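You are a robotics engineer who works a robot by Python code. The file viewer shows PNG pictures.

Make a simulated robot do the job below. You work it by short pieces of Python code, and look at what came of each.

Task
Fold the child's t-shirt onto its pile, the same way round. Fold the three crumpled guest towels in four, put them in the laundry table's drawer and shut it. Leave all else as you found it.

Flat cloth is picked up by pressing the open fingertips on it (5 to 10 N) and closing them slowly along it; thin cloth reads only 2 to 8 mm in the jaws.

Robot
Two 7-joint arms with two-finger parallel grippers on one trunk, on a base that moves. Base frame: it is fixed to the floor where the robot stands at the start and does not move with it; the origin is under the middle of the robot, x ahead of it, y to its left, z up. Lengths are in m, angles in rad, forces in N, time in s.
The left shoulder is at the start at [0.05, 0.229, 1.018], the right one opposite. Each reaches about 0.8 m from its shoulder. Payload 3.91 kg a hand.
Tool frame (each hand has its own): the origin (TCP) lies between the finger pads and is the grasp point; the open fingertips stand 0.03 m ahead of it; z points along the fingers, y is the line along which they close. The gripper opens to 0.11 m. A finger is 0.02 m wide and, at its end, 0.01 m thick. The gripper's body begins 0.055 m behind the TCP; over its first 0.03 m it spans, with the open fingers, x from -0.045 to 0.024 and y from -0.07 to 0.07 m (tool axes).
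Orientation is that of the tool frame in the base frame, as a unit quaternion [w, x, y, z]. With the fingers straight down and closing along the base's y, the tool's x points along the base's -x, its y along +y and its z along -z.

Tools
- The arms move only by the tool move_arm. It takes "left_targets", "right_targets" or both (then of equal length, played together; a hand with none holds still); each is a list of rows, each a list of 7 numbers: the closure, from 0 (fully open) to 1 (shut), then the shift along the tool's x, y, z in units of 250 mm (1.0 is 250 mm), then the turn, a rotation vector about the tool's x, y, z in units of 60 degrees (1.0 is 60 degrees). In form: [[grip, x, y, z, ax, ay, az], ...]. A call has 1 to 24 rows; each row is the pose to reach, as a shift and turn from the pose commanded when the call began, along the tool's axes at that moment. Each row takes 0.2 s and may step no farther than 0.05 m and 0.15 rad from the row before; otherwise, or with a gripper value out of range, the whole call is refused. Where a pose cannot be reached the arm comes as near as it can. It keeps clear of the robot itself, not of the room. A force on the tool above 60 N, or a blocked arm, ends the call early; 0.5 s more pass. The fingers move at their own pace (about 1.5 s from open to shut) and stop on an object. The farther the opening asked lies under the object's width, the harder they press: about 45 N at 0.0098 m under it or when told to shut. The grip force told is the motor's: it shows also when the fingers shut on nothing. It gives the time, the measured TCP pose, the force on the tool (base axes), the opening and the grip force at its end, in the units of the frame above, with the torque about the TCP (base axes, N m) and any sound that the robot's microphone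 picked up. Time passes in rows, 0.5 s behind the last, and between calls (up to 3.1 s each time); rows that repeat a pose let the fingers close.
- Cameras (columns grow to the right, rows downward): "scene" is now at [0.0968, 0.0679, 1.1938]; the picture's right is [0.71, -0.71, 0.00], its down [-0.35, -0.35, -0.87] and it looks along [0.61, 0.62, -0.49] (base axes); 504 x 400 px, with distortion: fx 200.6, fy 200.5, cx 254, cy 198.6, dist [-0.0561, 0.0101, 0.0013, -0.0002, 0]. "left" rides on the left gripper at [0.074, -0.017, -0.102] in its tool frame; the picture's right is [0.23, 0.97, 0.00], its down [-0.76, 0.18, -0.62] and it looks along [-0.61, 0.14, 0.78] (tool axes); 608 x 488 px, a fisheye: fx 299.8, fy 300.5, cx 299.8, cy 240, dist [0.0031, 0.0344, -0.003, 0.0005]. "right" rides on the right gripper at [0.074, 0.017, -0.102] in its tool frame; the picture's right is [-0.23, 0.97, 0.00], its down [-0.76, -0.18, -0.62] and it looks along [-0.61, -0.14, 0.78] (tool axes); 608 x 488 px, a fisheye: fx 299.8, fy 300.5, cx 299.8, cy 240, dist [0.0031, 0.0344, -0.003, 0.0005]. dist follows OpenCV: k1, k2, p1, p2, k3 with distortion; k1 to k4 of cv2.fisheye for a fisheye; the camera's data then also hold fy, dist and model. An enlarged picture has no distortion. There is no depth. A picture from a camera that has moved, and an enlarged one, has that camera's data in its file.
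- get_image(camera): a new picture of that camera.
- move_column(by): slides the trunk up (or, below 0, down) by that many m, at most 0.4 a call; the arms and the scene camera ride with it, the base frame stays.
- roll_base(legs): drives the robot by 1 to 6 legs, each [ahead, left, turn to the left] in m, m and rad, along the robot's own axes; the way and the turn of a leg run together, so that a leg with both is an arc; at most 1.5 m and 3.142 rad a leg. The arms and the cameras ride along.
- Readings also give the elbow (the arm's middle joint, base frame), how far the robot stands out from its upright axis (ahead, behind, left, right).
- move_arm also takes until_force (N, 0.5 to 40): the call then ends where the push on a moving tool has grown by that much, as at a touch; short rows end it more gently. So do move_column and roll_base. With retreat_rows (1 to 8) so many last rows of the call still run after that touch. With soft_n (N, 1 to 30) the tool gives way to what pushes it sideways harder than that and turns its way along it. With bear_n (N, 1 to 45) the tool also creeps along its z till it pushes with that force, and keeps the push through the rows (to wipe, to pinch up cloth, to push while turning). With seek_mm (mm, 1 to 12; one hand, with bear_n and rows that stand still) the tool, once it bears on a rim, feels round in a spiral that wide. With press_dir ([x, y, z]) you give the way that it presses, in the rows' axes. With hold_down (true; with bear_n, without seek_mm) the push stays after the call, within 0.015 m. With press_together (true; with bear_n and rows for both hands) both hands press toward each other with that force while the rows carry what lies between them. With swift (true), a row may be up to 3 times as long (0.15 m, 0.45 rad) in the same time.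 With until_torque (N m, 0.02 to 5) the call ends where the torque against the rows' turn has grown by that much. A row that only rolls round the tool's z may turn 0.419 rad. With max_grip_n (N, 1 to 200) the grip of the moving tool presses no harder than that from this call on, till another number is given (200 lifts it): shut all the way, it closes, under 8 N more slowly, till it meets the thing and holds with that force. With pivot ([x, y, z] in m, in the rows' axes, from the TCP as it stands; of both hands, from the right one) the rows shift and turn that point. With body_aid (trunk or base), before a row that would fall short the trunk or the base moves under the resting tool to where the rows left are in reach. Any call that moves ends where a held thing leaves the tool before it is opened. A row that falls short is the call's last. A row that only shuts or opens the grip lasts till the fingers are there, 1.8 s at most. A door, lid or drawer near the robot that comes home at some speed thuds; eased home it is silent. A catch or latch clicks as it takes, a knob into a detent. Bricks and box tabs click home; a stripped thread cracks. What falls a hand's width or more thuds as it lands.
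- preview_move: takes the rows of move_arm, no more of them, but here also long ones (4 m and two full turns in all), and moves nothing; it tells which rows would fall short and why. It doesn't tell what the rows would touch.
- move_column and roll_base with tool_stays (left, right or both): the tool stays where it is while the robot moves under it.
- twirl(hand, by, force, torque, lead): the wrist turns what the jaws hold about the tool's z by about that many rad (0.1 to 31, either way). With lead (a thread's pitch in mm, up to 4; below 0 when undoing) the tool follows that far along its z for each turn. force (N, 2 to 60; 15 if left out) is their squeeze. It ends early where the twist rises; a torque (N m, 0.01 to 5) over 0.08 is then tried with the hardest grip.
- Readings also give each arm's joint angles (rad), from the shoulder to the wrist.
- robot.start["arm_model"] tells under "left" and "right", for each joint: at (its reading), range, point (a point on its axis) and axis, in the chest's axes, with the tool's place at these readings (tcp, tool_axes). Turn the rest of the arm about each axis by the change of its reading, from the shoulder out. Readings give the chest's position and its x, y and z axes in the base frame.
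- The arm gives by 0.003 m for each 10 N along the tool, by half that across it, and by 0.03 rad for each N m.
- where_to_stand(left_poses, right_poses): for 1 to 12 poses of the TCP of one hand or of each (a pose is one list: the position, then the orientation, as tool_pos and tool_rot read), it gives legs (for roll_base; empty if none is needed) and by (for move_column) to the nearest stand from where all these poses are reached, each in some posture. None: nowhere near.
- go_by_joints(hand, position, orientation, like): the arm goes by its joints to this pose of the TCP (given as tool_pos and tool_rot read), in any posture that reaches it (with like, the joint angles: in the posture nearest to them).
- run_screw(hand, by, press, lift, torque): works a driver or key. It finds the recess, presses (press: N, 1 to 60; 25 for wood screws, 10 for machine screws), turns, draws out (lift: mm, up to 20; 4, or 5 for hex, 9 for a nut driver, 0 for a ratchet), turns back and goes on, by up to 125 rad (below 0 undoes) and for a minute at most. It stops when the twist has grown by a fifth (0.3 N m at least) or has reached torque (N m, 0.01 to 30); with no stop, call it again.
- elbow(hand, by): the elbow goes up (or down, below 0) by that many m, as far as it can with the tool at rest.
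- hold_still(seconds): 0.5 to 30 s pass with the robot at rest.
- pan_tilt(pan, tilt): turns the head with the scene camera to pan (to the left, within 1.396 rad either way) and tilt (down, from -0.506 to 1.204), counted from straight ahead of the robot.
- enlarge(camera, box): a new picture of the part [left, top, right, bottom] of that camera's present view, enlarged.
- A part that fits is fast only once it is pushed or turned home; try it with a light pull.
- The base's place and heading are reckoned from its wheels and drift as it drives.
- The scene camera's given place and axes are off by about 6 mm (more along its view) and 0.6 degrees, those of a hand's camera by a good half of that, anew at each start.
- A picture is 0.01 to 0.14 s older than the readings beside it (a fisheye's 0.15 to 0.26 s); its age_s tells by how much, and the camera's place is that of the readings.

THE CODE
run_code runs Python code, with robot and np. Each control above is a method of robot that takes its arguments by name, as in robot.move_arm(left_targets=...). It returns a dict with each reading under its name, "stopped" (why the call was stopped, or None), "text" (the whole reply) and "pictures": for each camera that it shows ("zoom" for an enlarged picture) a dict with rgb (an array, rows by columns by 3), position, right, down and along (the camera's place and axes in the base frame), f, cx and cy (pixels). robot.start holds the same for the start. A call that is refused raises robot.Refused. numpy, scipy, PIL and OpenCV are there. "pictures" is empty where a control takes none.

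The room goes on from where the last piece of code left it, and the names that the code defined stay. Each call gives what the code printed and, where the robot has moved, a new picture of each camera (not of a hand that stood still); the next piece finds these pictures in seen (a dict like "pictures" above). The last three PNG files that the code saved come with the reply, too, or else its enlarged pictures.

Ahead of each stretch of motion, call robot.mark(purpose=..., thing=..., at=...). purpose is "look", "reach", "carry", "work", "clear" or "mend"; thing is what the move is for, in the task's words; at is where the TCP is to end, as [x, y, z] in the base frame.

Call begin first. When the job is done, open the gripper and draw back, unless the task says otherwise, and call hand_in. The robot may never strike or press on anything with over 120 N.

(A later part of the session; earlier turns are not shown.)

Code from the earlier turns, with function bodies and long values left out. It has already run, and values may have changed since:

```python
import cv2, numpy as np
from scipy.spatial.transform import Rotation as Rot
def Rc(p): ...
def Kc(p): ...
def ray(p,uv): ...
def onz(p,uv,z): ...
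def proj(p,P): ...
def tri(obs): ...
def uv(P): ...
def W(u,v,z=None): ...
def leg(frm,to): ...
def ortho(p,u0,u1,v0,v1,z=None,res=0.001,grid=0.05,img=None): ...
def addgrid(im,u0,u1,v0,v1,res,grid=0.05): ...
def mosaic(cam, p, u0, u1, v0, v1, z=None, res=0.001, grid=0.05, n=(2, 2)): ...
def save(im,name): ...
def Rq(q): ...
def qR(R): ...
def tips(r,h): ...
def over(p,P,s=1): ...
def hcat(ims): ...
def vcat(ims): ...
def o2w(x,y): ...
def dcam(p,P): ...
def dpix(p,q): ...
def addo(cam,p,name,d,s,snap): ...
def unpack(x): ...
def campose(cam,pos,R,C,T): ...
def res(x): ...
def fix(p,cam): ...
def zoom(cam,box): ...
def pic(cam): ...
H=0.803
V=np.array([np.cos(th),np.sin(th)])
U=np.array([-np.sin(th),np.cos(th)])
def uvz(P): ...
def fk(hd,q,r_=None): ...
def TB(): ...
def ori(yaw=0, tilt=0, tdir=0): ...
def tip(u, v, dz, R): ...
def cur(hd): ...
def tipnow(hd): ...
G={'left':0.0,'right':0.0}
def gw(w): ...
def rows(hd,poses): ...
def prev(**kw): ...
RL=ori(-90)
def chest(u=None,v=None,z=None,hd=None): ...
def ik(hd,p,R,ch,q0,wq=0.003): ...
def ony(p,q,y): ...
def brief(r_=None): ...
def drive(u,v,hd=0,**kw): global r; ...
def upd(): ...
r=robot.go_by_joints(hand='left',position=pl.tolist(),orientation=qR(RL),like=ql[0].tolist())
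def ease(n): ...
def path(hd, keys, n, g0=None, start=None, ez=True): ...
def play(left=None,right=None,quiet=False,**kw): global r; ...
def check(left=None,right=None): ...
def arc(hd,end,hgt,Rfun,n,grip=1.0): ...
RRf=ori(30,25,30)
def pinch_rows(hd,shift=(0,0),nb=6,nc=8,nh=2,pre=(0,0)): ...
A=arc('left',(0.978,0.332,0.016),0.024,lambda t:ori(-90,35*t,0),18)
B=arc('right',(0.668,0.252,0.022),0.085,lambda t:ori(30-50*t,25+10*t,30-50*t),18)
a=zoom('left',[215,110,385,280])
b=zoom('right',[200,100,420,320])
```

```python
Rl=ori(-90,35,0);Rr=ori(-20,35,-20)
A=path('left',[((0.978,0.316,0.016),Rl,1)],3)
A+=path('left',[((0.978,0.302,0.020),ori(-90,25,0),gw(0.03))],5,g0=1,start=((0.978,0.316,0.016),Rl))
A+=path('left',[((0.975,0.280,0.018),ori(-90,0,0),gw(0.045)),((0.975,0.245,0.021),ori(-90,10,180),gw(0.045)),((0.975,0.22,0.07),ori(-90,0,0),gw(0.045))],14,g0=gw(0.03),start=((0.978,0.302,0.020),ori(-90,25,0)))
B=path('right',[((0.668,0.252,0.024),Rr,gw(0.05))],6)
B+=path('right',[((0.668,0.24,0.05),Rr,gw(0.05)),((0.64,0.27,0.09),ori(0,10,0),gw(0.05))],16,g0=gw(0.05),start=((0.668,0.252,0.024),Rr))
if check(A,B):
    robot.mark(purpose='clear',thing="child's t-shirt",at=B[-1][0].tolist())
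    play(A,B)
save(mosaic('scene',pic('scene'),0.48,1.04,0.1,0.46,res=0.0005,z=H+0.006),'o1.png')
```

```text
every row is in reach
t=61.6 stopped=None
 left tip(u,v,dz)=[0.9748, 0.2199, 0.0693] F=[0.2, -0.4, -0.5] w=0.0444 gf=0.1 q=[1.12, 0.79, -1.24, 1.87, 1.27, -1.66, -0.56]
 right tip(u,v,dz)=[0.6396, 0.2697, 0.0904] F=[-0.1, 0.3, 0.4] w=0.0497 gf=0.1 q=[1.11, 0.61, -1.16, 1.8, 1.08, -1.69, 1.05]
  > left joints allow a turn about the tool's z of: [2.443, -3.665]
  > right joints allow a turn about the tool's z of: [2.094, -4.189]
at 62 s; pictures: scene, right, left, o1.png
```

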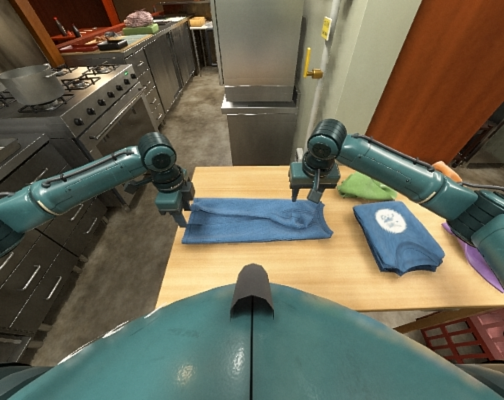

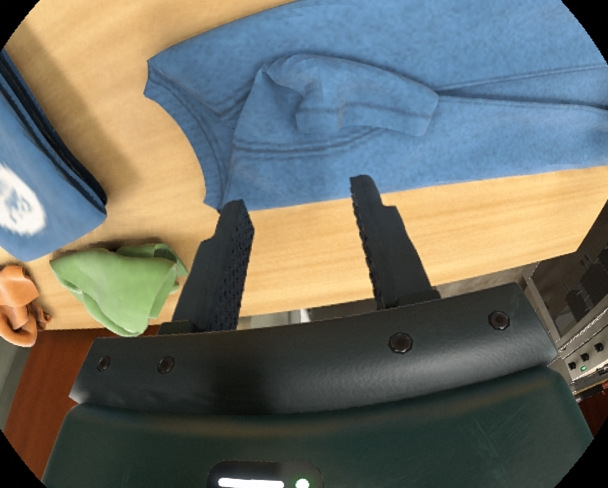

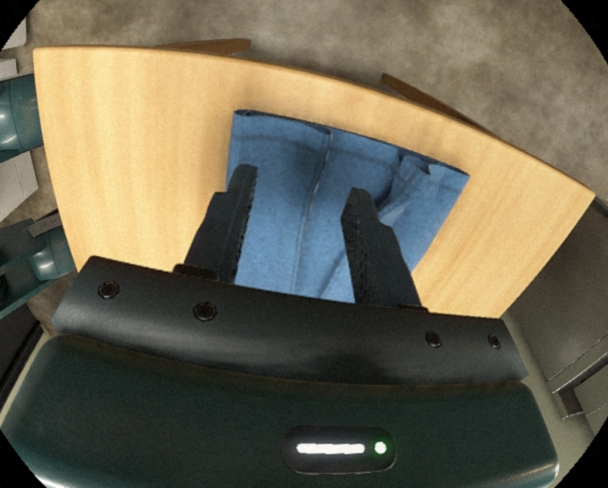

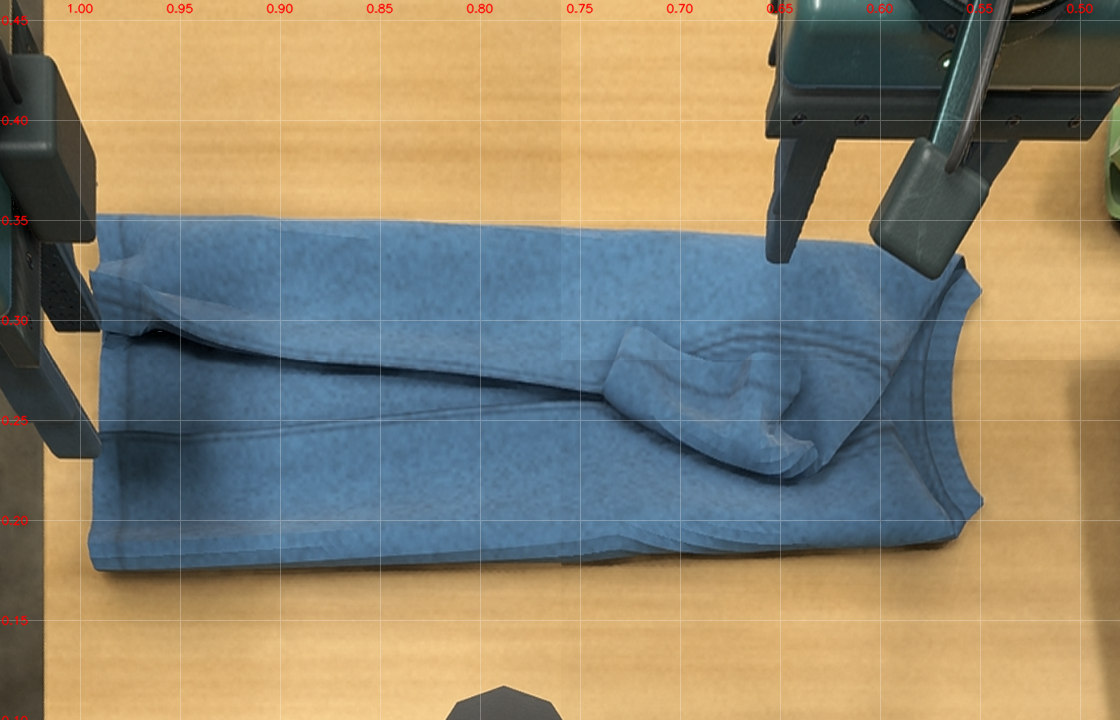

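```python
def ori2(yaw,tv=0,tu=0):
    # lean fingers toward +v by tv, then toward +u by tu (deg)
    R=Rot.from_euler('z',yaw,degrees=True).as_matrix()@np.diag([-1.,1,-1])
    return TB()@Rot.from_rotvec([np.radians(tu),0,0]).as_matrix()@Rot.from_rotvec([0,-np.radians(tv),0]).as_matrix()@R
print(ori2(0,20,10)[:,2]@TB())
def robuv(): return uv([r['robot x, y, heading'][:2]])[0]
def prev_at(u,v,dzt=0,**kw):
    ru=robuv();a={}
    for hd in kw:
        a[hd+'_targets']=rows(hd,[(tip(k[0]-(u-ru[0]),k[1]-(v-ru[1]),k[2]-dzt,R),R,0.7) for k,R in kw[hd]])
    print((u,v),robot.preview_move(**a)['text'])
for u0 in(0.66,0.58,0.5):
    prev_at(u0,-0.215,left=[((0.80,0.34,0.09),ori2(0,0)),((0.578,0.318,0.05),ori2(0,0)),((0.578,0.318,0.0),ori2(0,0)),((0.70,0.318,0.14),ori2(0,0))],
        right=[((0.52,0.2,0.09),ori2(0,20)),((0.578,0.207,0.05),ori2(0,32)),((0.578,0.207,0.005),ori2(0,32)),((0.70,0.207,0.14),ori2(0,32))])
for u0 in(0.82,0.9,0.98):
    prev_at(u0,-0.215,left=[((u0+0.2,0.34,0.1),ori2(0,0)),((0.86,0.318,0.14),ori2(0,0,-5)),((0.96,0.325,0.02),ori2(0,0,-25))],
        right=[((u0-0.15,0.2,0.09),ori2(0,20)),((0.86,0.207,0.14),ori2(0,32,-5)),((0.96,0.207,0.025),ori2(0,32,-25))])
```

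```text
[ 0.342   0.1632 -0.9254]
(0.66, -0.215) every row is in reach
(0.58, -0.215) every row is in reach
(0.5, -0.215) every row is in reach
(0.82, -0.215) right hand would fall short: row 3 (row 3: joint 2 at its end (1 is at the shoulder); short by 0.009 m and 0.017 rad; no clear posture reaches the last pose from here; it does with the base 0.071 m ahead and 0.071 to the left; it does with the tool turned by [0.175, 0.14, 0.122] rad about the base axes; with body_aid the robot looks for a place from which the rows are in reach)
(0.9, -0.215) every row is in reach
(0.98, -0.215) every row is in reach
at 62 s; pictures: scene
```

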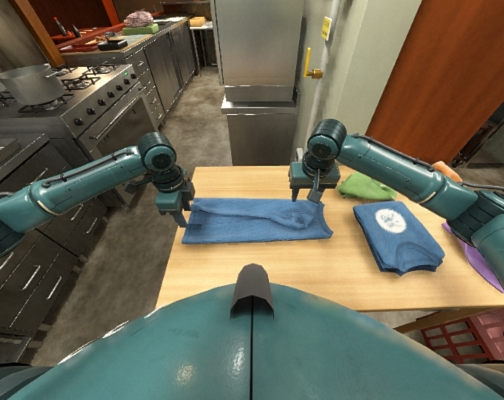

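```python
RF=ori2(0,0);RN=ori2(0,32)
robot.mark(purpose='reach',thing="child's t-shirt",at=tip(0.582,0.321,0.03,RF).tolist())
drive(0.66,-0.217)
A=path('left',[((0.72,0.31,0.085),ori2(-35,0),gw(0.04)),((0.62,0.322,0.06),RF,gw(0.034)),((0.582,0.321,0.025),RF,gw(0.034))],16)
B=path('right',[((0.55,0.215,0.075),ori2(0,28),gw(0.04)),((0.575,0.208,0.05),RN,gw(0.034)),((0.582,0.206,0.028),RN,gw(0.034))],10);B+=[B[-1]]*6
if check(A,B): play(A,B)
a=zoom('left',[200,110,420,300]);b=zoom('right',[200,100,420,300])
save(hcat([a['rgb'],b['rgb']]),'o2.png')
save(hcat([mosaic('left',pic('left'),0.52,0.66,0.24,0.38,res=0.00025,grid=0.01,n=(1,1),z=H+0.005),mosaic('right',pic('right'),0.52,0.66,0.15,0.29,res=0.00025,grid=0.01,n=(1,1),z=H+0.005)]),'o1.png')
```

```text
robot [[ 0.6585 -0.2157]] 0.0006339161846104502 None
every row is in reach
t=67.3 stopped=None
 left tip(u,v,dz)=[0.5818, 0.3211, 0.025] F=[0.1, -0.2, -0.1] w=0.0357 gf=0.0 q=[1.19, -0.23, -1.22, 0.71, 1.0, -1.56, 0.87]
 right tip(u,v,dz)=[0.5819, 0.2054, 0.028] F=[-0.5, -0.3, 0.0] w=0.0333 gf=0.0 q=[0.9, 0.55, -1.43, 2.13, 0.42, -1.62, 1.46]
  > left joints allow a turn about the tool's z of: [3.84, -2.269]
  > right joints allow a turn about the tool's z of: [2.443, -5.411]
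at 67 s; pictures: scene, right, left, o2.png, o1.png
```

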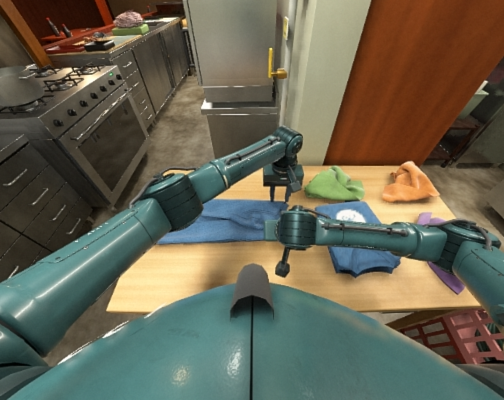

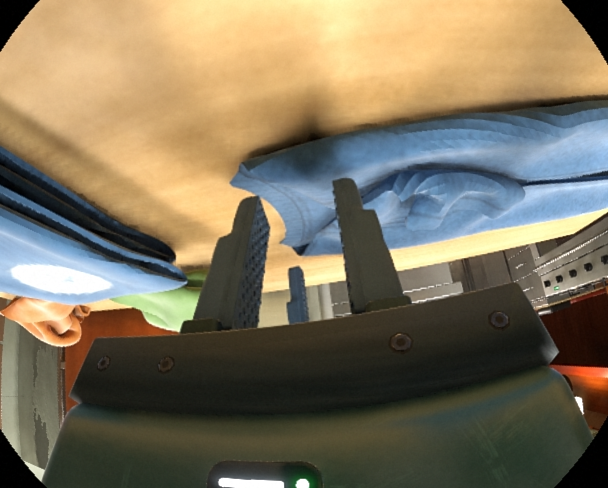

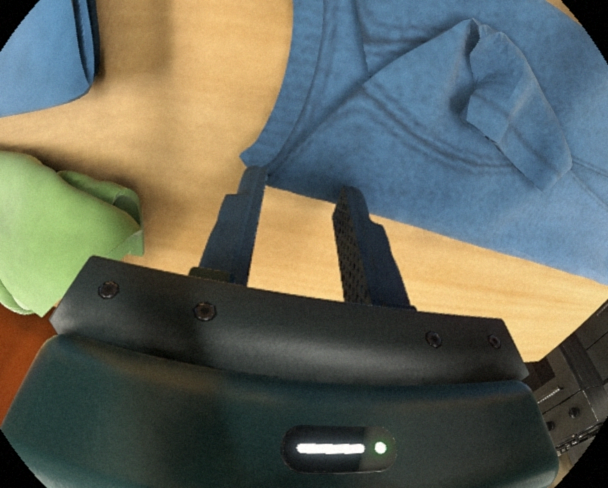

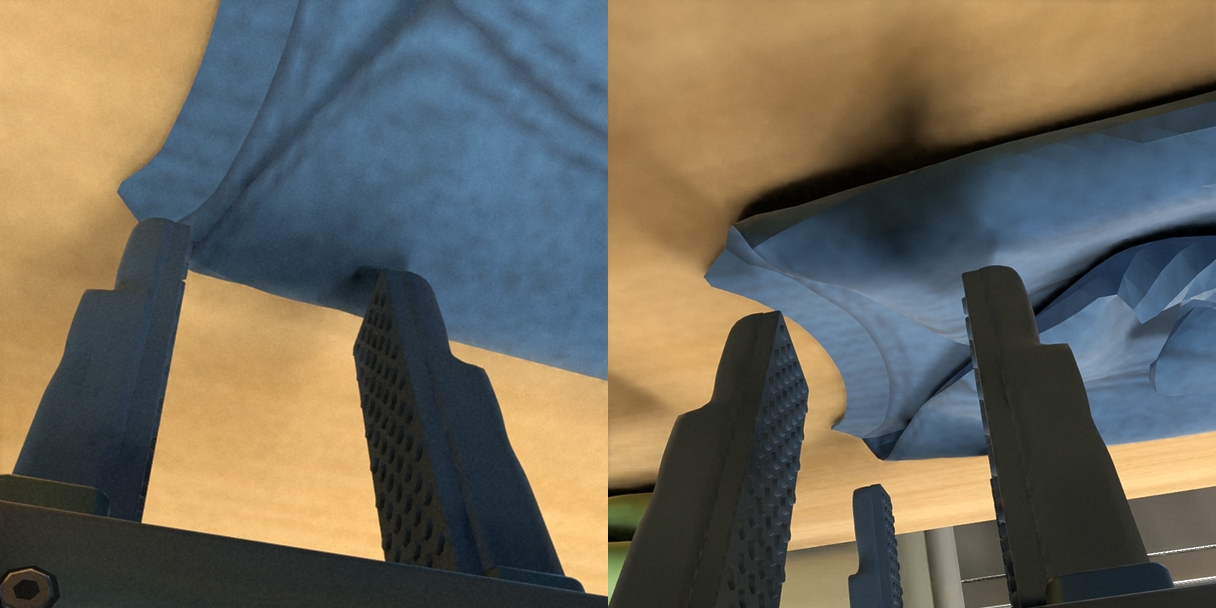

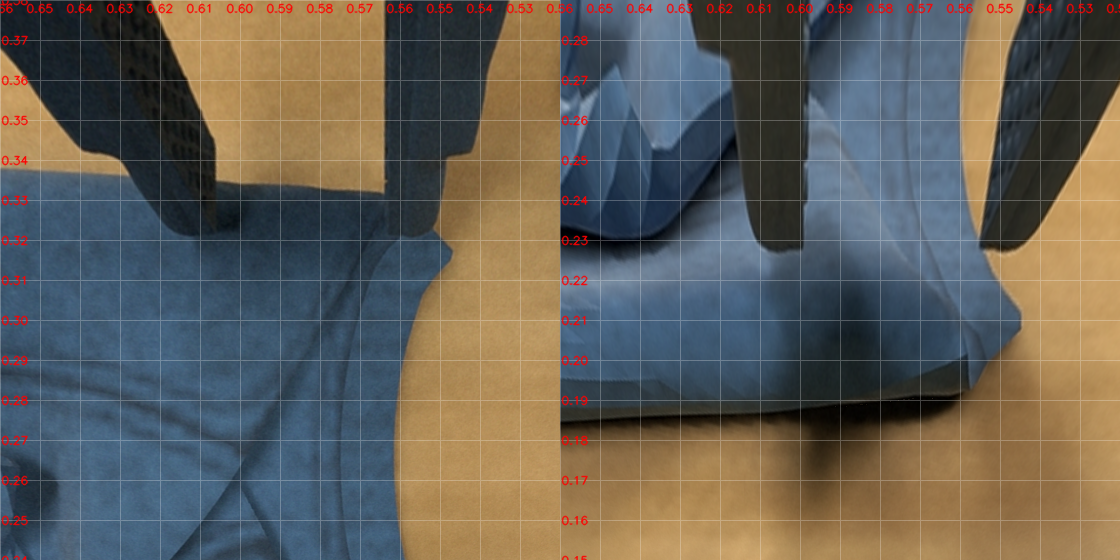

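```python
robot.mark(purpose='work',thing="child's t-shirt",at=tip(0.59,0.319,0.0,RF).tolist())
play(left=pinch_rows('left',(0.011,0),nb=13,pre=(-0.001,-0.002),nh=3),right=pinch_rows('right',(0.011,0),nb=13,pre=(-0.003,-0.005),nh=3),bear_n=8)
a=zoom('left',[215,110,385,280]);b=zoom('right',[215,110,385,280])
save(hcat([a['rgb'],b['rgb']]),'o2.png')
save(mosaic('scene',pic('scene'),0.48,1.04,0.1,0.46,res=0.0005,z=H+0.006),'o1.png')
```

```text
t=72.3 stopped=None
 left tip(u,v,dz)=[0.5896, 0.3187, 0.0012] F=[1.2, -1.8, 7.5] w=0.0046 gf=11.9 q=[1.14, -0.2, -1.22, 0.73, 0.98, -1.52, 0.86]
 right tip(u,v,dz)=[0.5899, 0.2162, 0.0079] F=[-0.5, -2.6, 10.6] w=0.0042 gf=45.1 q=[0.87, 0.52, -1.44, 2.05, 0.37, -1.56, 1.45]
  > left joints allow a turn about the tool's z of: [3.84, -2.269]
  > right joints allow a turn about the tool's z of: [2.443, -5.411]
at 72 s; pictures: scene, right, left, o2.png, o1.png
```

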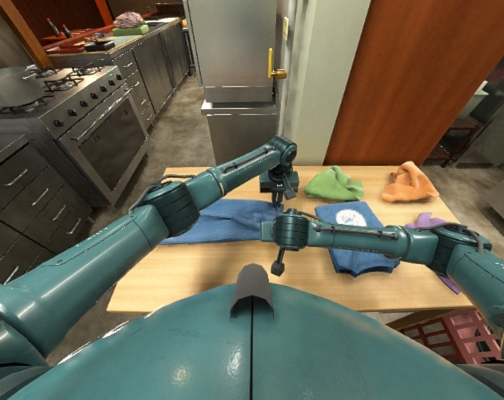

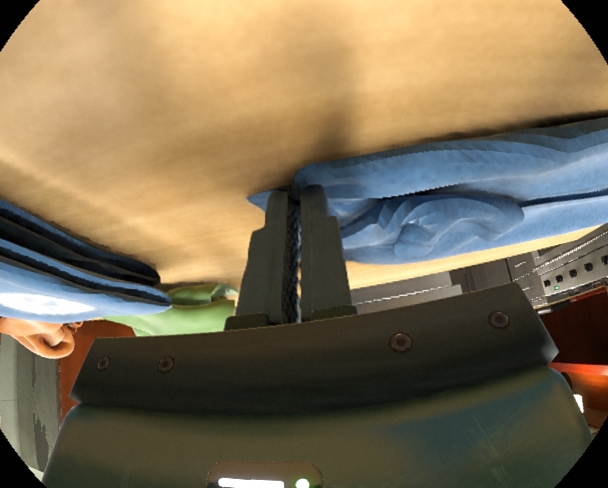

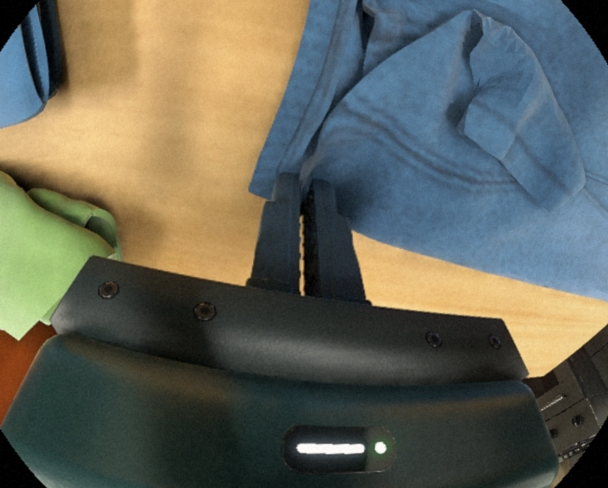

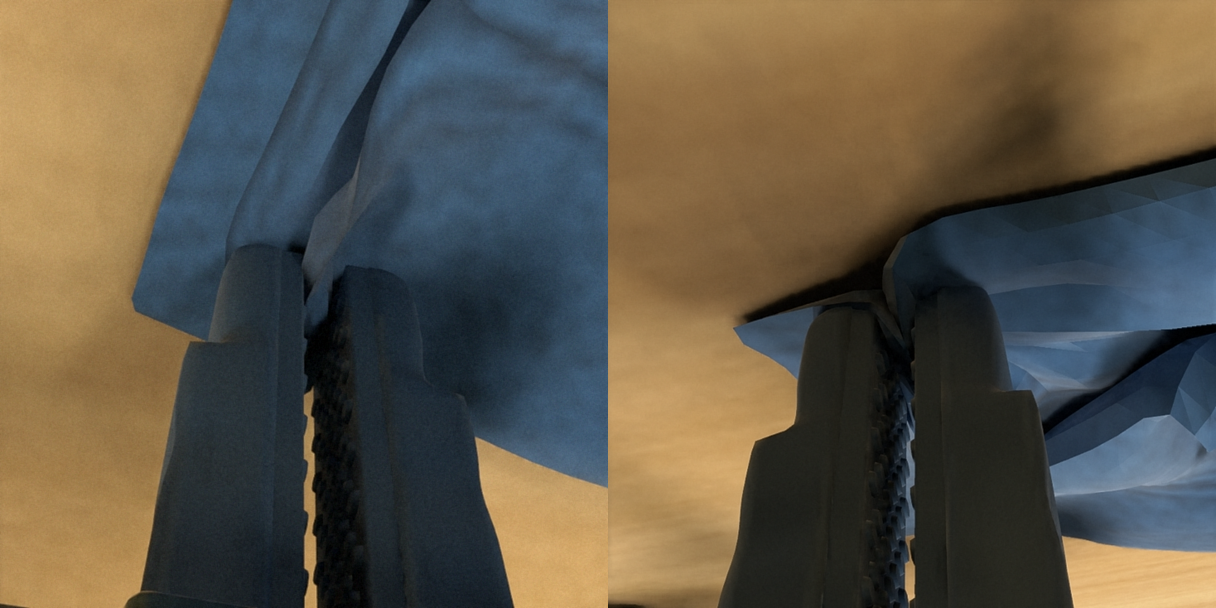

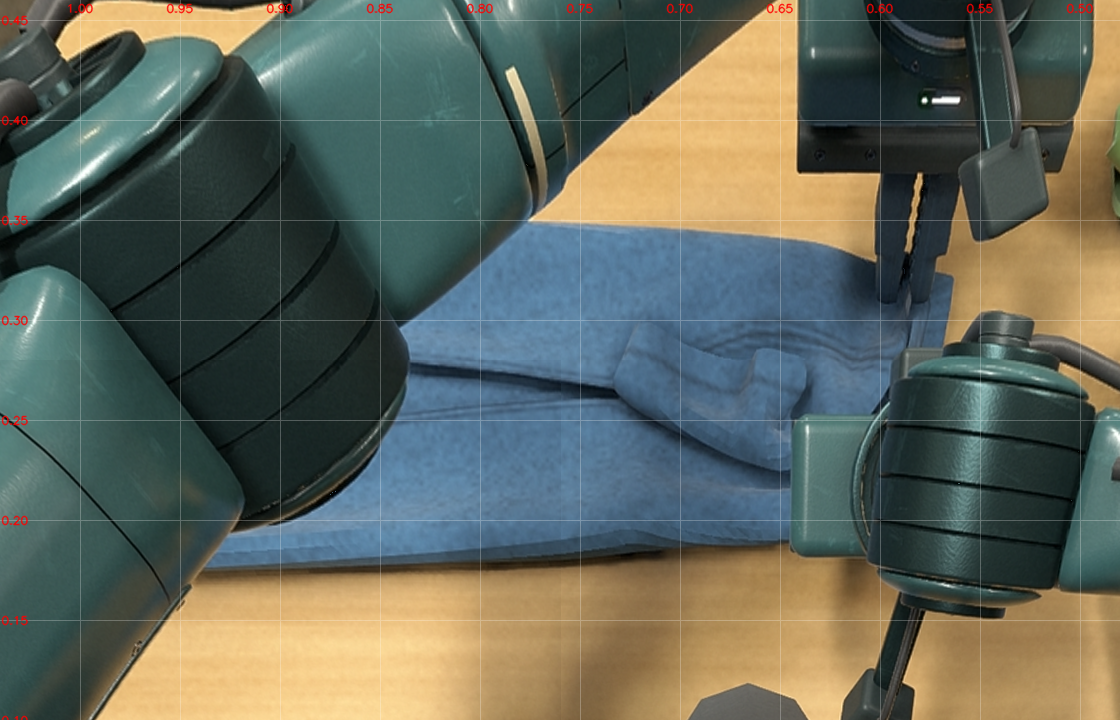

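```python
robot.mark(purpose='work',thing="child's t-shirt",at=tip(0.95,0.319,0.025,RF).tolist())
A=path('left',[((0.605,0.319,0.05),RF,1),((0.665,0.319,0.125),ori2(0,0,-5),1)],9)
B=path('right',[((0.605,0.216,0.055),RN,1),((0.665,0.216,0.128),ori2(0,32,-5),1)],9)
if check(A,B):
    play(A,B)
    a=pic('right');b=pic('left')
    save(hcat([a['rgb'],b['rgb']]),'o2.png')
    if r['stopped'] is None and min(r['left_gripper_width'],r['right_gripper_width'])>0.0015:
        drive(0.87,-0.217);brief()
```

```text
every row is in reach
t=74.6 stopped=None
 left tip(u,v,dz)=[0.6668, 0.3197, 0.1211] F=[0.1, -0.2, -0.1] w=0.0042 gf=9.7 q=[1.22, 0.11, -1.04, 1.2, 1.1, -1.8, 0.94]
 right tip(u,v,dz)=[0.6653, 0.2161, 0.1232] F=[-0.5, -0.3, -0.3] w=0.0038 gf=44.7 q=[1.18, 0.2, -1.4, 1.98, 0.67, -1.91, 1.51]
  > left joints allow a turn about the tool's z of: [4.014, -2.269]
  > right joints allow a turn about the tool's z of: [1.571, -5.061]
robot [[ 0.793  -0.2102]] -0.0033660838153895534 stopped in leg 1: the robot was blocked (the scanner: something stands in the base's way); the commanded pose is now the measured one
t=80.8 stopped=stopped in leg 1: the robot was blocked (the scanner: something stands in the base's way); the commanded pose is now the measured one
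 left tip(u,v,dz)=[0.7992, 0.3193, 0.121] F=[-0.1, -0.2, -0.2] w=0.0042 gf=9.7 q=[1.22, 0.11, -1.04, 1.19, 1.1, -1.8, 0.93]
 right tip(u,v,dz)=[0.7982, 0.2159, 0.123] F=[-0.4, -0.1, 0.1] w=0.0038 gf=45.0 q=[1.18, 0.2, -1.4, 1.98, 0.67, -1.91, 1.5]
  > stops so far: 1
  > stopped in leg 1: the robot was blocked (the scanner: something stands in the base's way); the commanded pose is now the measured one
at 81 s; pictures: scene, right, left, o2.png
```

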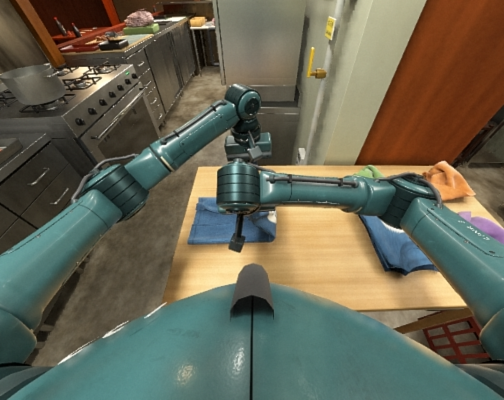

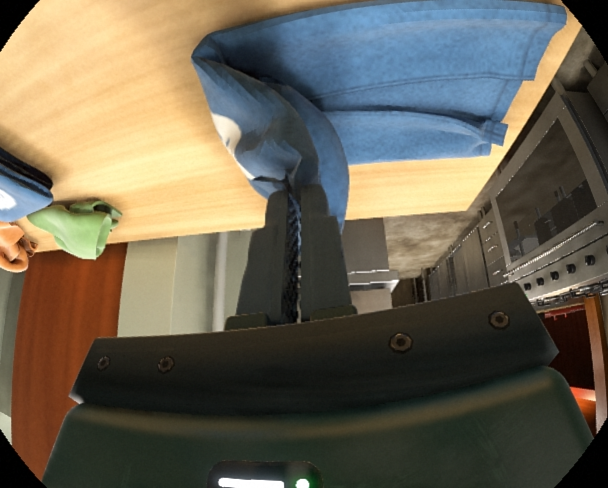

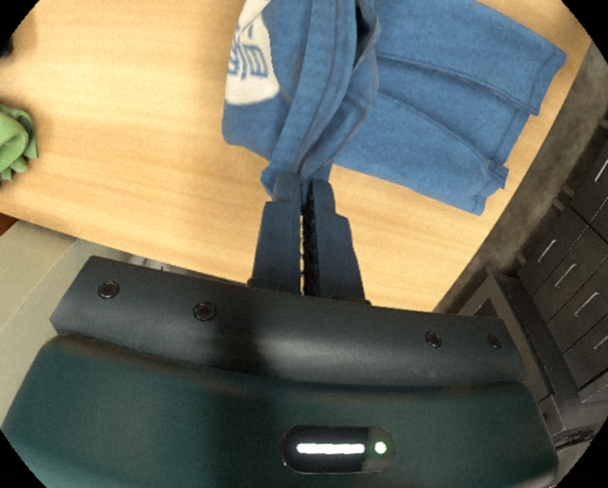

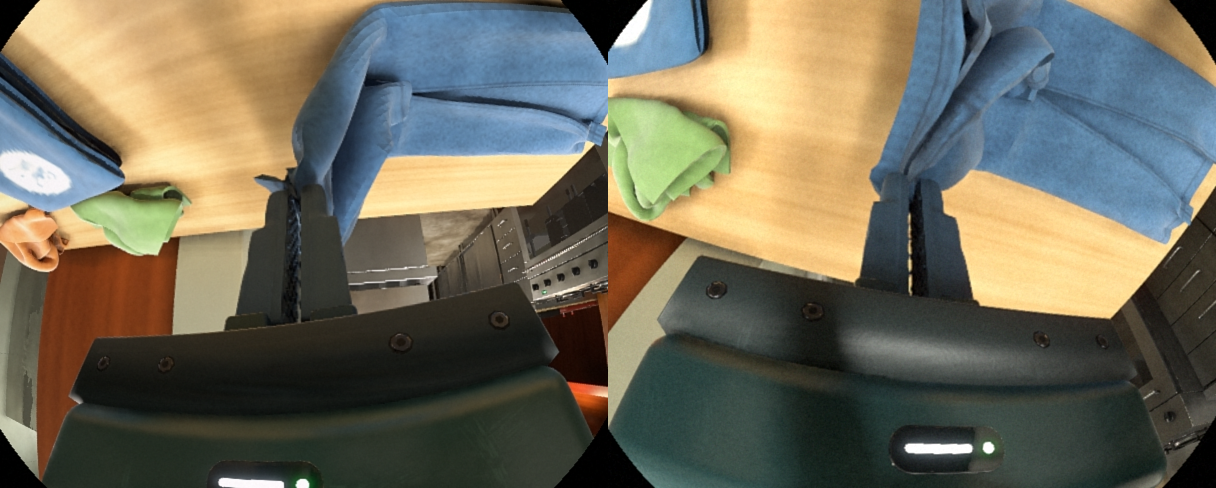

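```python
for tu in(-20,-12,-5):
    prev_at(*robuv(),left=[((0.88,0.319,0.10),ori2(0,0,-10)),((0.95,0.325,0.025),ori2(0,0,tu))],right=[((0.88,0.216,0.10),ori2(0,32,-8)),((0.95,0.21,0.028),ori2(0,32,tu)),((1.03,0.21,0.028),ori2(0,32,12))])
a=zoom('left',[200,0,580,230]);b=zoom('right',[170,0,590,260])
save(vcat([a['rgb'],b['rgb']]),'o2.png')
save(hcat([mosaic('left',pic('left'),0.7,1.04,0.13,0.39,res=0.0006,grid=0.02,n=(2,1),z=H+0.005),mosaic('right',pic('right'),0.7,1.04,0.13,0.39,res=0.0006,grid=0.02,n=(2,1),z=H+0.005)]),'o1.png')
```

```text
Traceback (most recent call last):
  File "code34", line 3, in <module>
    prev_at(*robuv(),left=[((0.88,0.319,0.10),ori2(0,0,-10)),((0.95,0.325,0.025),ori2(0,0,tu))],right=[((0.88,0.216,0.10),ori2(0,32,-8)),((0.95,0.21,0.028),ori2(0,32,tu)),((1.03,0.21,0.028),ori2(0,32,12))])
    ~~~~~~~^^^^^^^^^^^^^^^^^^^^^^^^^^^^^^^^^^^^^^^^^^^^^^^^^^^^^^^^^^^^^^^^^^^^^^^^^^^^^^^^^^^^^^^^^^^^^^^^^^^^^^^^^^^^^^^^^^^^^^^^^^^^^^^^^^^^^^^^^^^^^^^^^^^^^^^^^^^^^^^^^^^^^^^^^^^^^^^^^^^^^^^^^^^^^^^^^^^
  File "code30", line 12, in prev_at
    print((u,v),robot.preview_move(**a)['text'])
                ~~~~~~~~~~~~~~~~~~^^^^^
Refused: give rows for one hand, or as many for the one as for the other
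at 81 s; pictures: none, as the robot has not moved
```

```python
for tu in(-20,-12,-5):
    prev_at(*robuv(),left=[((0.88,0.319,0.10),ori2(0,0,-10)),((0.95,0.325,0.025),ori2(0,0,tu)),((1.03,0.325,0.025),ori2(0,0,12))],right=[((0.88,0.216,0.10),ori2(0,32,-8)),((0.95,0.21,0.028),ori2(0,32,tu)),((1.03,0.21,0.028),ori2(0,32,12))])
a=zoom('left',[200,0,580,230]);b=zoom('right',[170,0,590,260])
save(hcat([a['rgb'],b['rgb']]),'o2.png')
save(hcat([mosaic('left',pic('left'),0.7,1.04,0.13,0.39,res=0.0006,grid=0.02,n=(2,1),z=H+0.005),mosaic('right',pic('right'),0.7,1.04,0.13,0.39,res=0.0006,grid=0.02,n=(2,1),z=H+0.005)]),'o1.png')
```

```text
(np.float64(0.793006266885589), np.float64(-0.21019350409395993)) right hand would fall short: row 2, 3 (row 2: joint 2 at its end (1 is at the shoulder); short by 0.01 m and 0.017 rad; the last pose is in reach with the trunk moved by -0.3 m; with body_aid the robot looks for a place from which the rows are in reach)
(np.float64(0.793006266885589), np.float64(-0.21019350409395993)) every row is in reach
(np.float64(0.793006266885589), np.float64(-0.21019350409395993)) every row is in reach
at 81 s; pictures: scene, o2.png, o1.png
```

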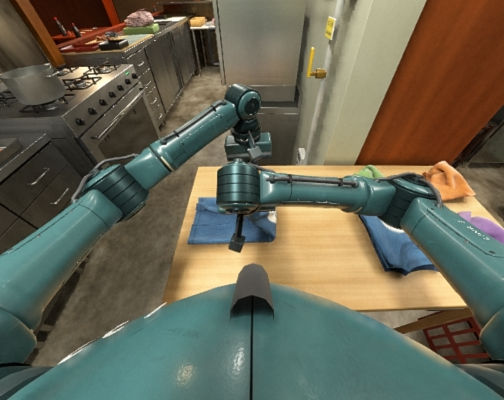

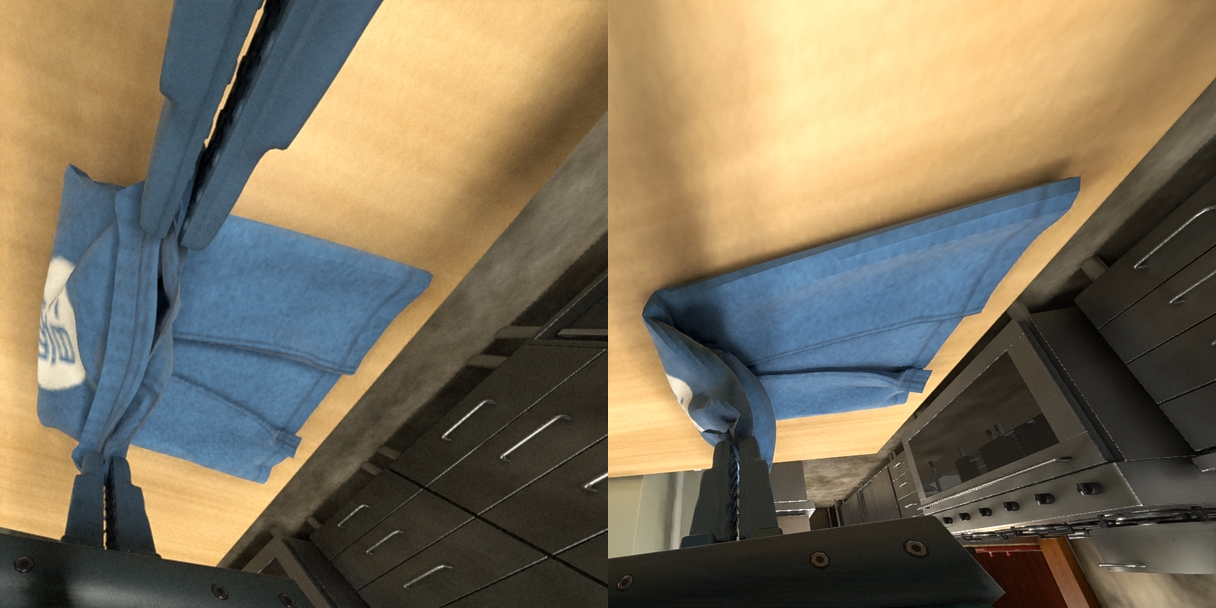

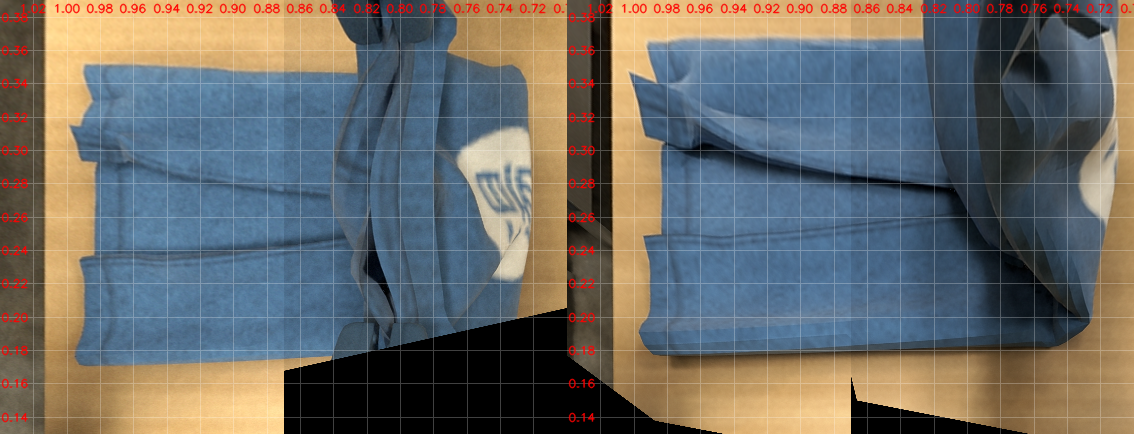

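```python
Rl=ori2(0,0,-20);Rr=ori2(0,32,-12)
A=path('left',[((0.87,0.319,0.10),ori2(0,0,-12),1),((0.92,0.319,0.058),ori2(0,0,-17),1),((0.943,0.319,0.026),Rl,1)],13)
B=path('right',[((0.87,0.215,0.103),ori2(0,32,-8),1),((0.92,0.214,0.061),ori2(0,32,-11),1),((0.943,0.213,0.030),Rr,1)],13)
if check(A,B):
    robot.mark(purpose='work',thing="child's t-shirt",at=A[-1][0].tolist())
    play(A,B)
a=zoom('left',[120,0,480,300]);b=zoom('right',[120,60,480,320])
save(hcat([a['rgb'],b['rgb']]),'o2.png')
save(mosaic('scene',pic('scene'),0.68,1.08,0.1,0.46,res=0.0005,z=H+0.012),'o1.png')
```

```text
every row is in reach
t=83.7 stopped=None
 left tip(u,v,dz)=[0.9431, 0.3188, 0.0264] F=[-0.5, -0.6, 0.5] w=0.0042 gf=10.0 q=[0.9, 0.53, -0.86, 1.35, 1.23, -1.53, 0.58]
 right tip(u,v,dz)=[0.9437, 0.2126, 0.0304] F=[-0.5, 0.4, 0.1] w=0.0038 gf=45.3 q=[1.19, -0.34, -1.71, 1.27, 0.69, -1.69, 1.58]
  > left joints allow a turn about the tool's z of: [3.491, -2.618]
  > right joints allow a turn about the tool's z of: [1.571, -4.712]
  > stops so far: 1
at 85 s; pictures: scene, right, left, o2.png, o1.png
```

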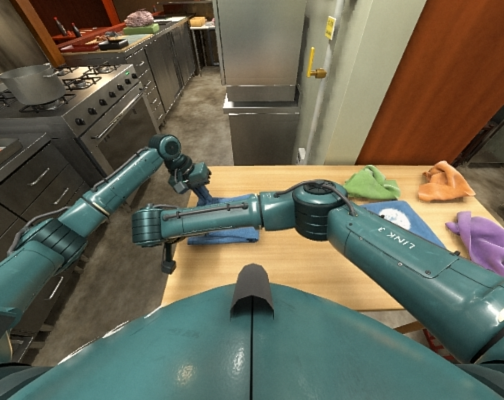

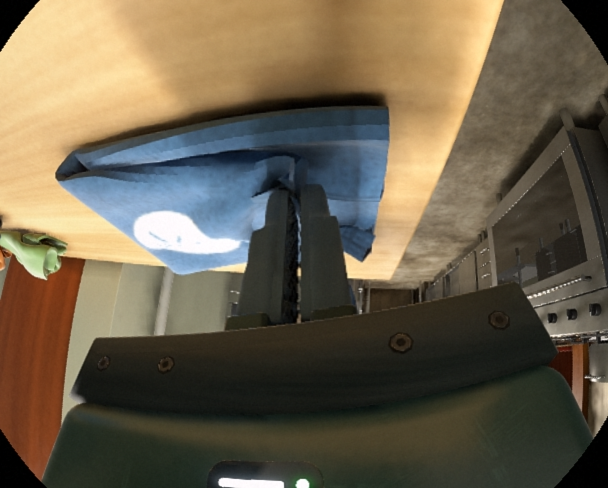

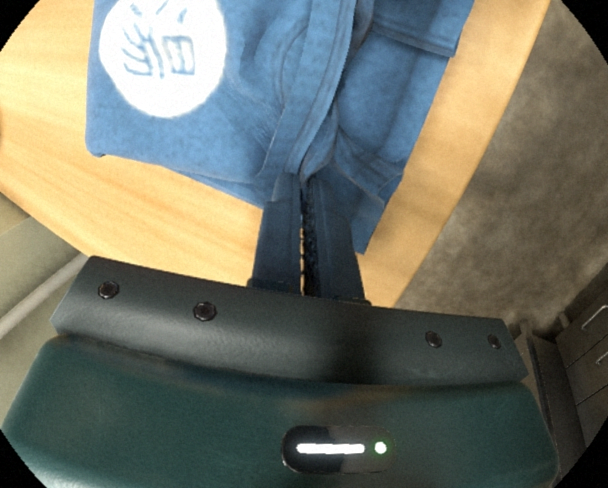

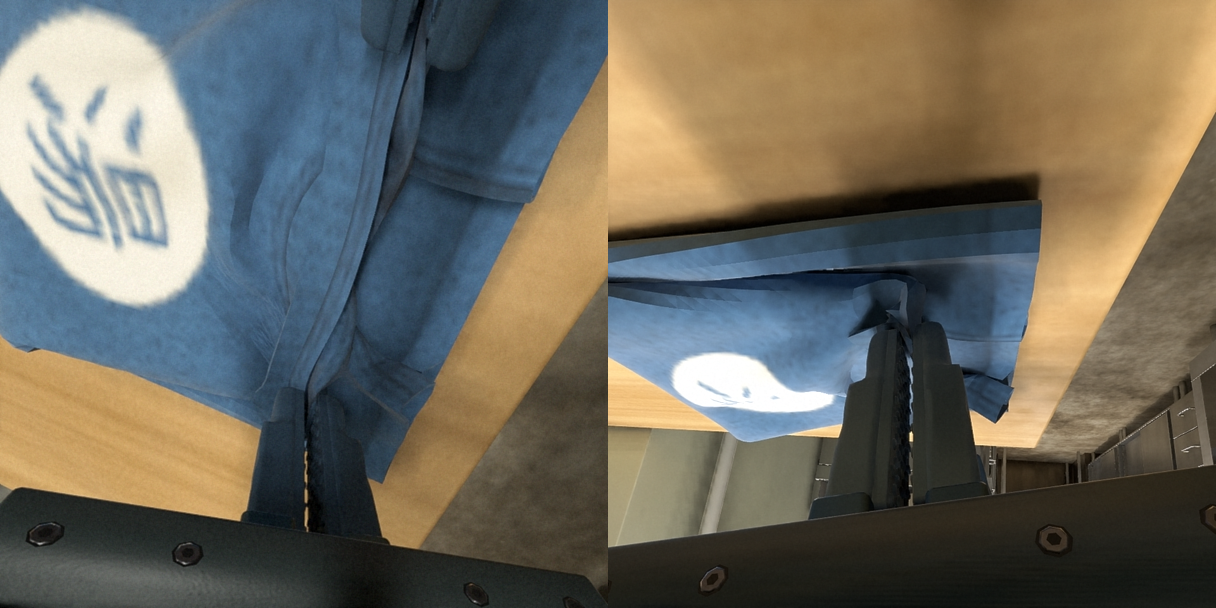

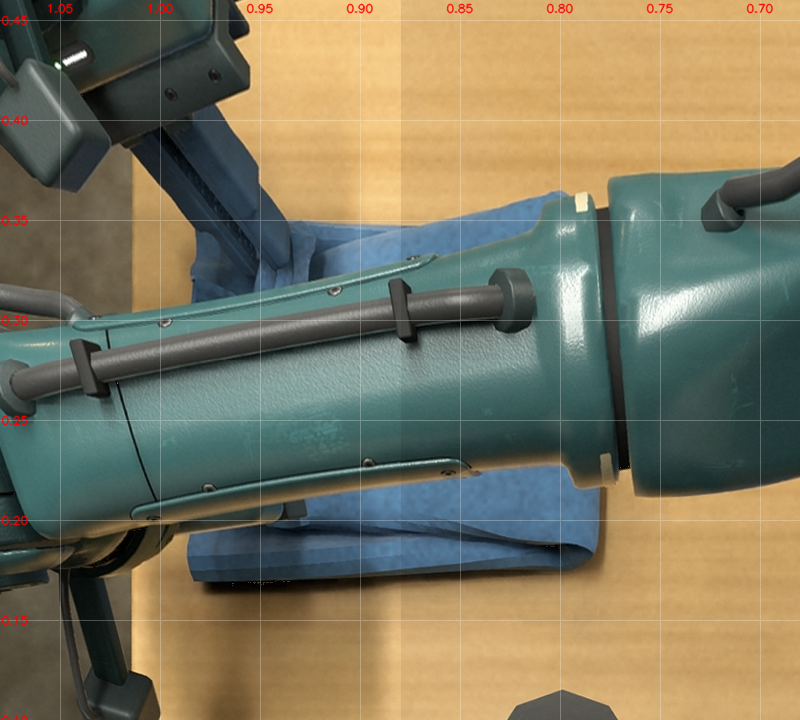

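```python
A=path('left',[((0.958,0.319,0.026),ori2(0,0,-12),gw(0.032))],5)
B=path('right',[((0.958,0.213,0.030),ori2(0,32,-6),gw(0.032))],5)
robot.mark(purpose='clear',thing="child's t-shirt",at=A[-1][0].tolist())
play(A,B)
a=zoom('left',[190,40,430,280]);b=zoom('right',[190,80,430,280])
save(hcat([a['rgb'],b['rgb']]),'o2.png')
```

```text
t=86.2 stopped=None
 left tip(u,v,dz)=[0.9578, 0.3196, 0.026] F=[0.1, -0.4, -0.3] w=0.0315 gf=0.0 q=[0.94, 0.53, -0.92, 1.37, 1.15, -1.59, 0.63]
 right tip(u,v,dz)=[0.9578, 0.2136, 0.0301] F=[-0.8, 0.2, -0.1] w=0.0325 gf=0.0 q=[1.18, -0.32, -1.69, 1.3, 0.65, -1.62, 1.63]
  > left joints allow a turn about the tool's z of: [3.665, -2.443]
  > right joints allow a turn about the tool's z of: [1.571, -4.712]
  > stops so far: 1
at 86 s; pictures: scene, right, left, o2.png
```

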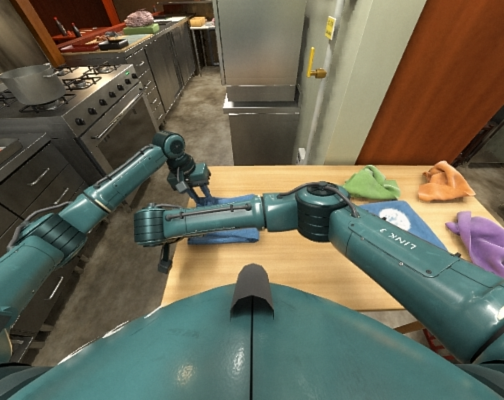

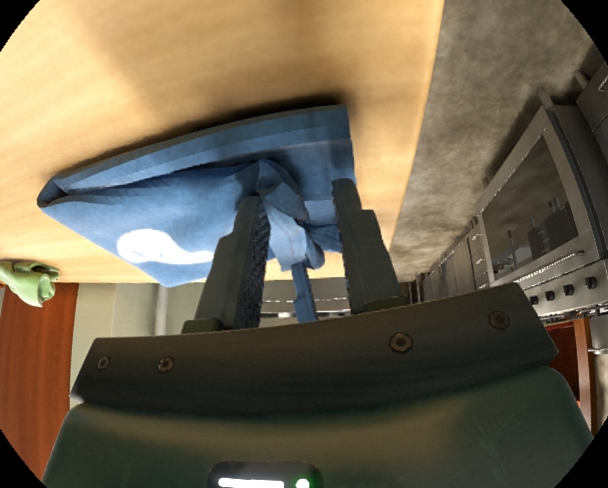

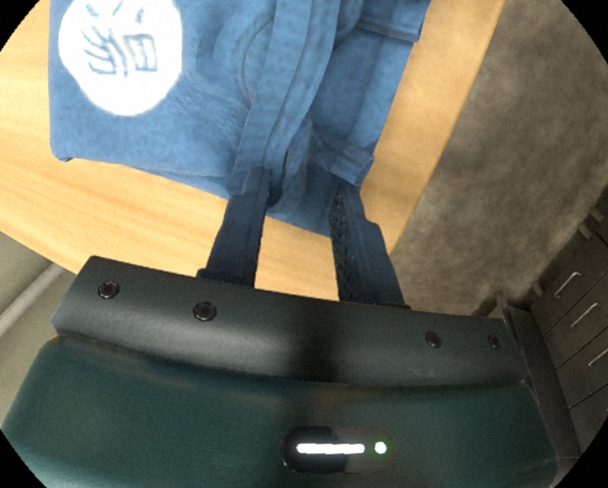

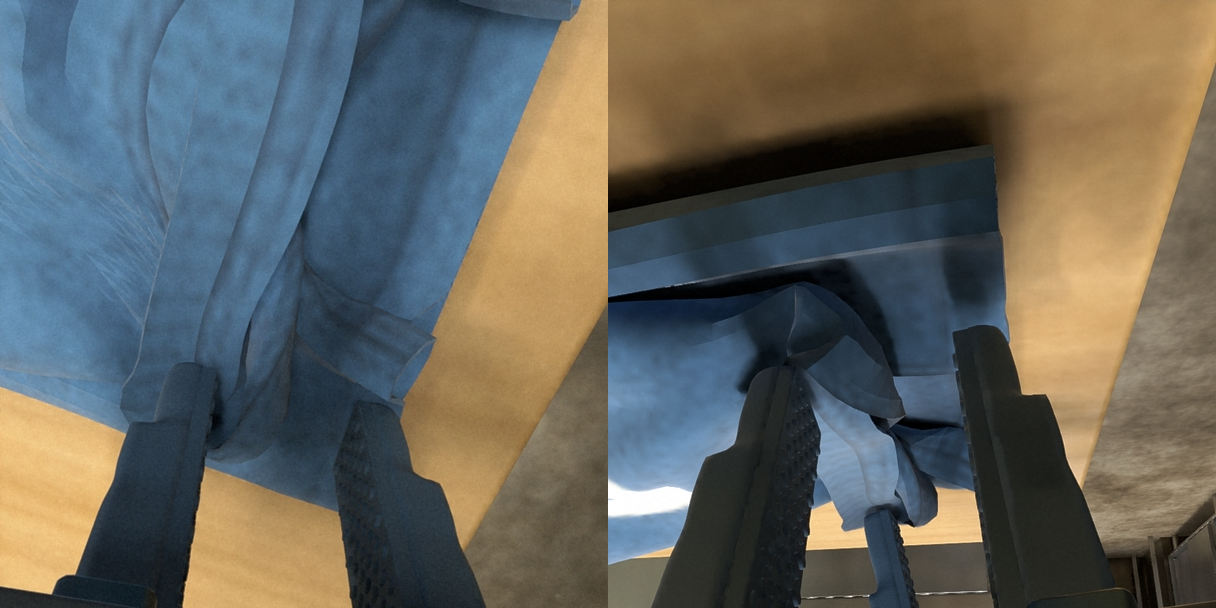

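```python
g=gw(0.036)
A=path('left',[((0.985,0.319,0.024),ori2(0,0,4),g),((1.02,0.319,0.021),ori2(0,0,10),g),((1.022,0.319,0.055),ori2(0,0,8),g)],13)
B=path('right',[((0.985,0.213,0.028),ori2(0,32,5),g),((1.02,0.213,0.026),ori2(0,32,12),g),((1.022,0.213,0.06),ori2(0,32,12),g)],13)
if check(A,B):
    robot.mark(purpose='work',thing="child's t-shirt",at=A[-1][0].tolist())
    play(A,B)
a=zoom('left',[0,0,360,280]);b=zoom('right',[20,40,380,300])
save(hcat([a['rgb'],b['rgb']]),'o2.png')
```

```text
every row is in reach
t=89.2 stopped=None
 left tip(u,v,dz)=[1.0226, 0.3184, 0.0549] F=[0.1, -0.4, 0.1] w=0.0353 gf=0.0 q=[1.07, 0.56, -1.06, 1.4, 1.0, -1.8, 0.68]
 right tip(u,v,dz)=[1.0213, 0.2118, 0.0598] F=[-0.6, -0.7, -0.2] w=0.0353 gf=0.1 q=[1.16, -0.33, -1.59, 1.31, 0.58, -1.44, 1.74]
  > left joints allow a turn about the tool's z of: [3.665, -2.443]
  > right joints allow a turn about the tool's z of: [1.047, -4.014]
  > stops so far: 1
at 89 s; pictures: scene, right, left, o2.png
```

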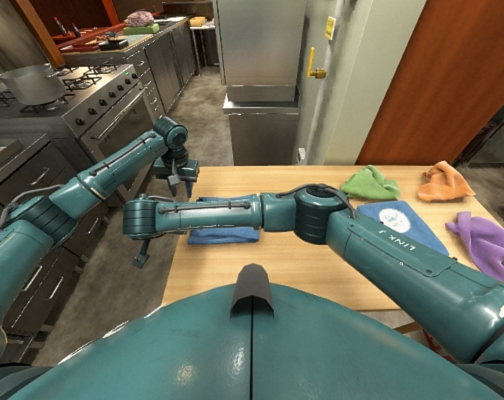

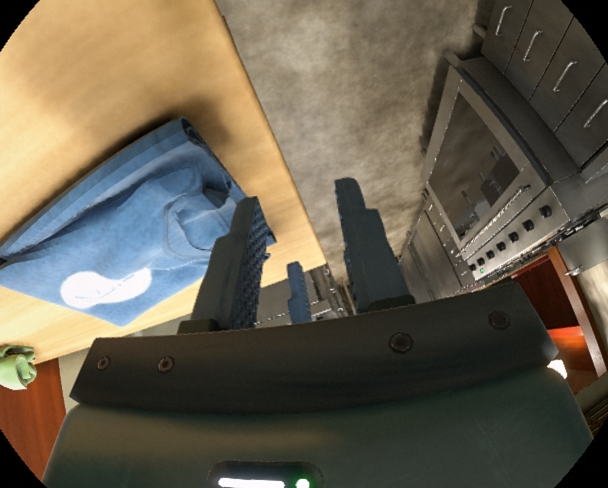

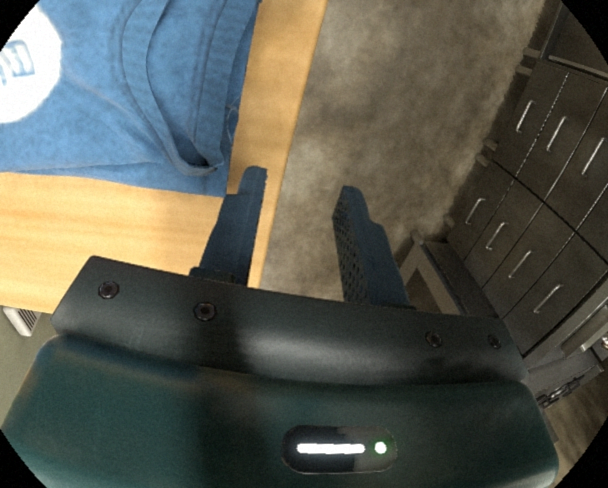

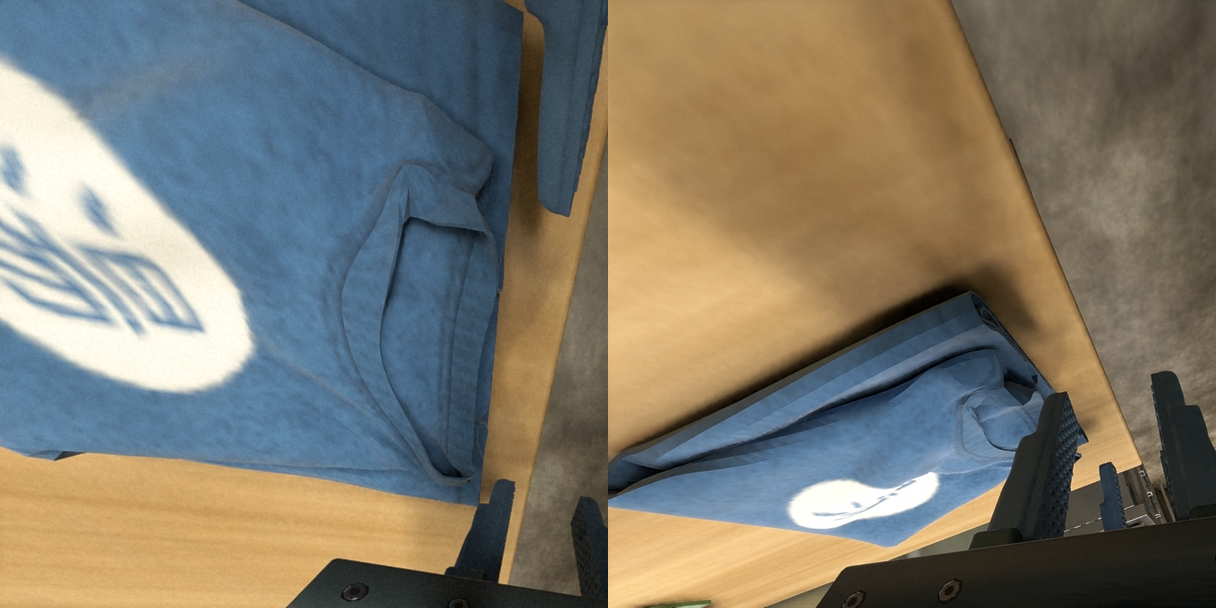

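```python
save(mosaic('left',pic('left'),0.76,1.03,0.14,0.39,res=0.0003,grid=0.02,n=(2,2),z=H+0.014),'o1.png')
a=zoom('right',[130,100,290,260])
save(hcat([a['rgb'],zoom('scene',[180,190,270,260])['rgb']]),'o2.png')
```

```text
at 89 s; pictures: o1.png, o2.png
```

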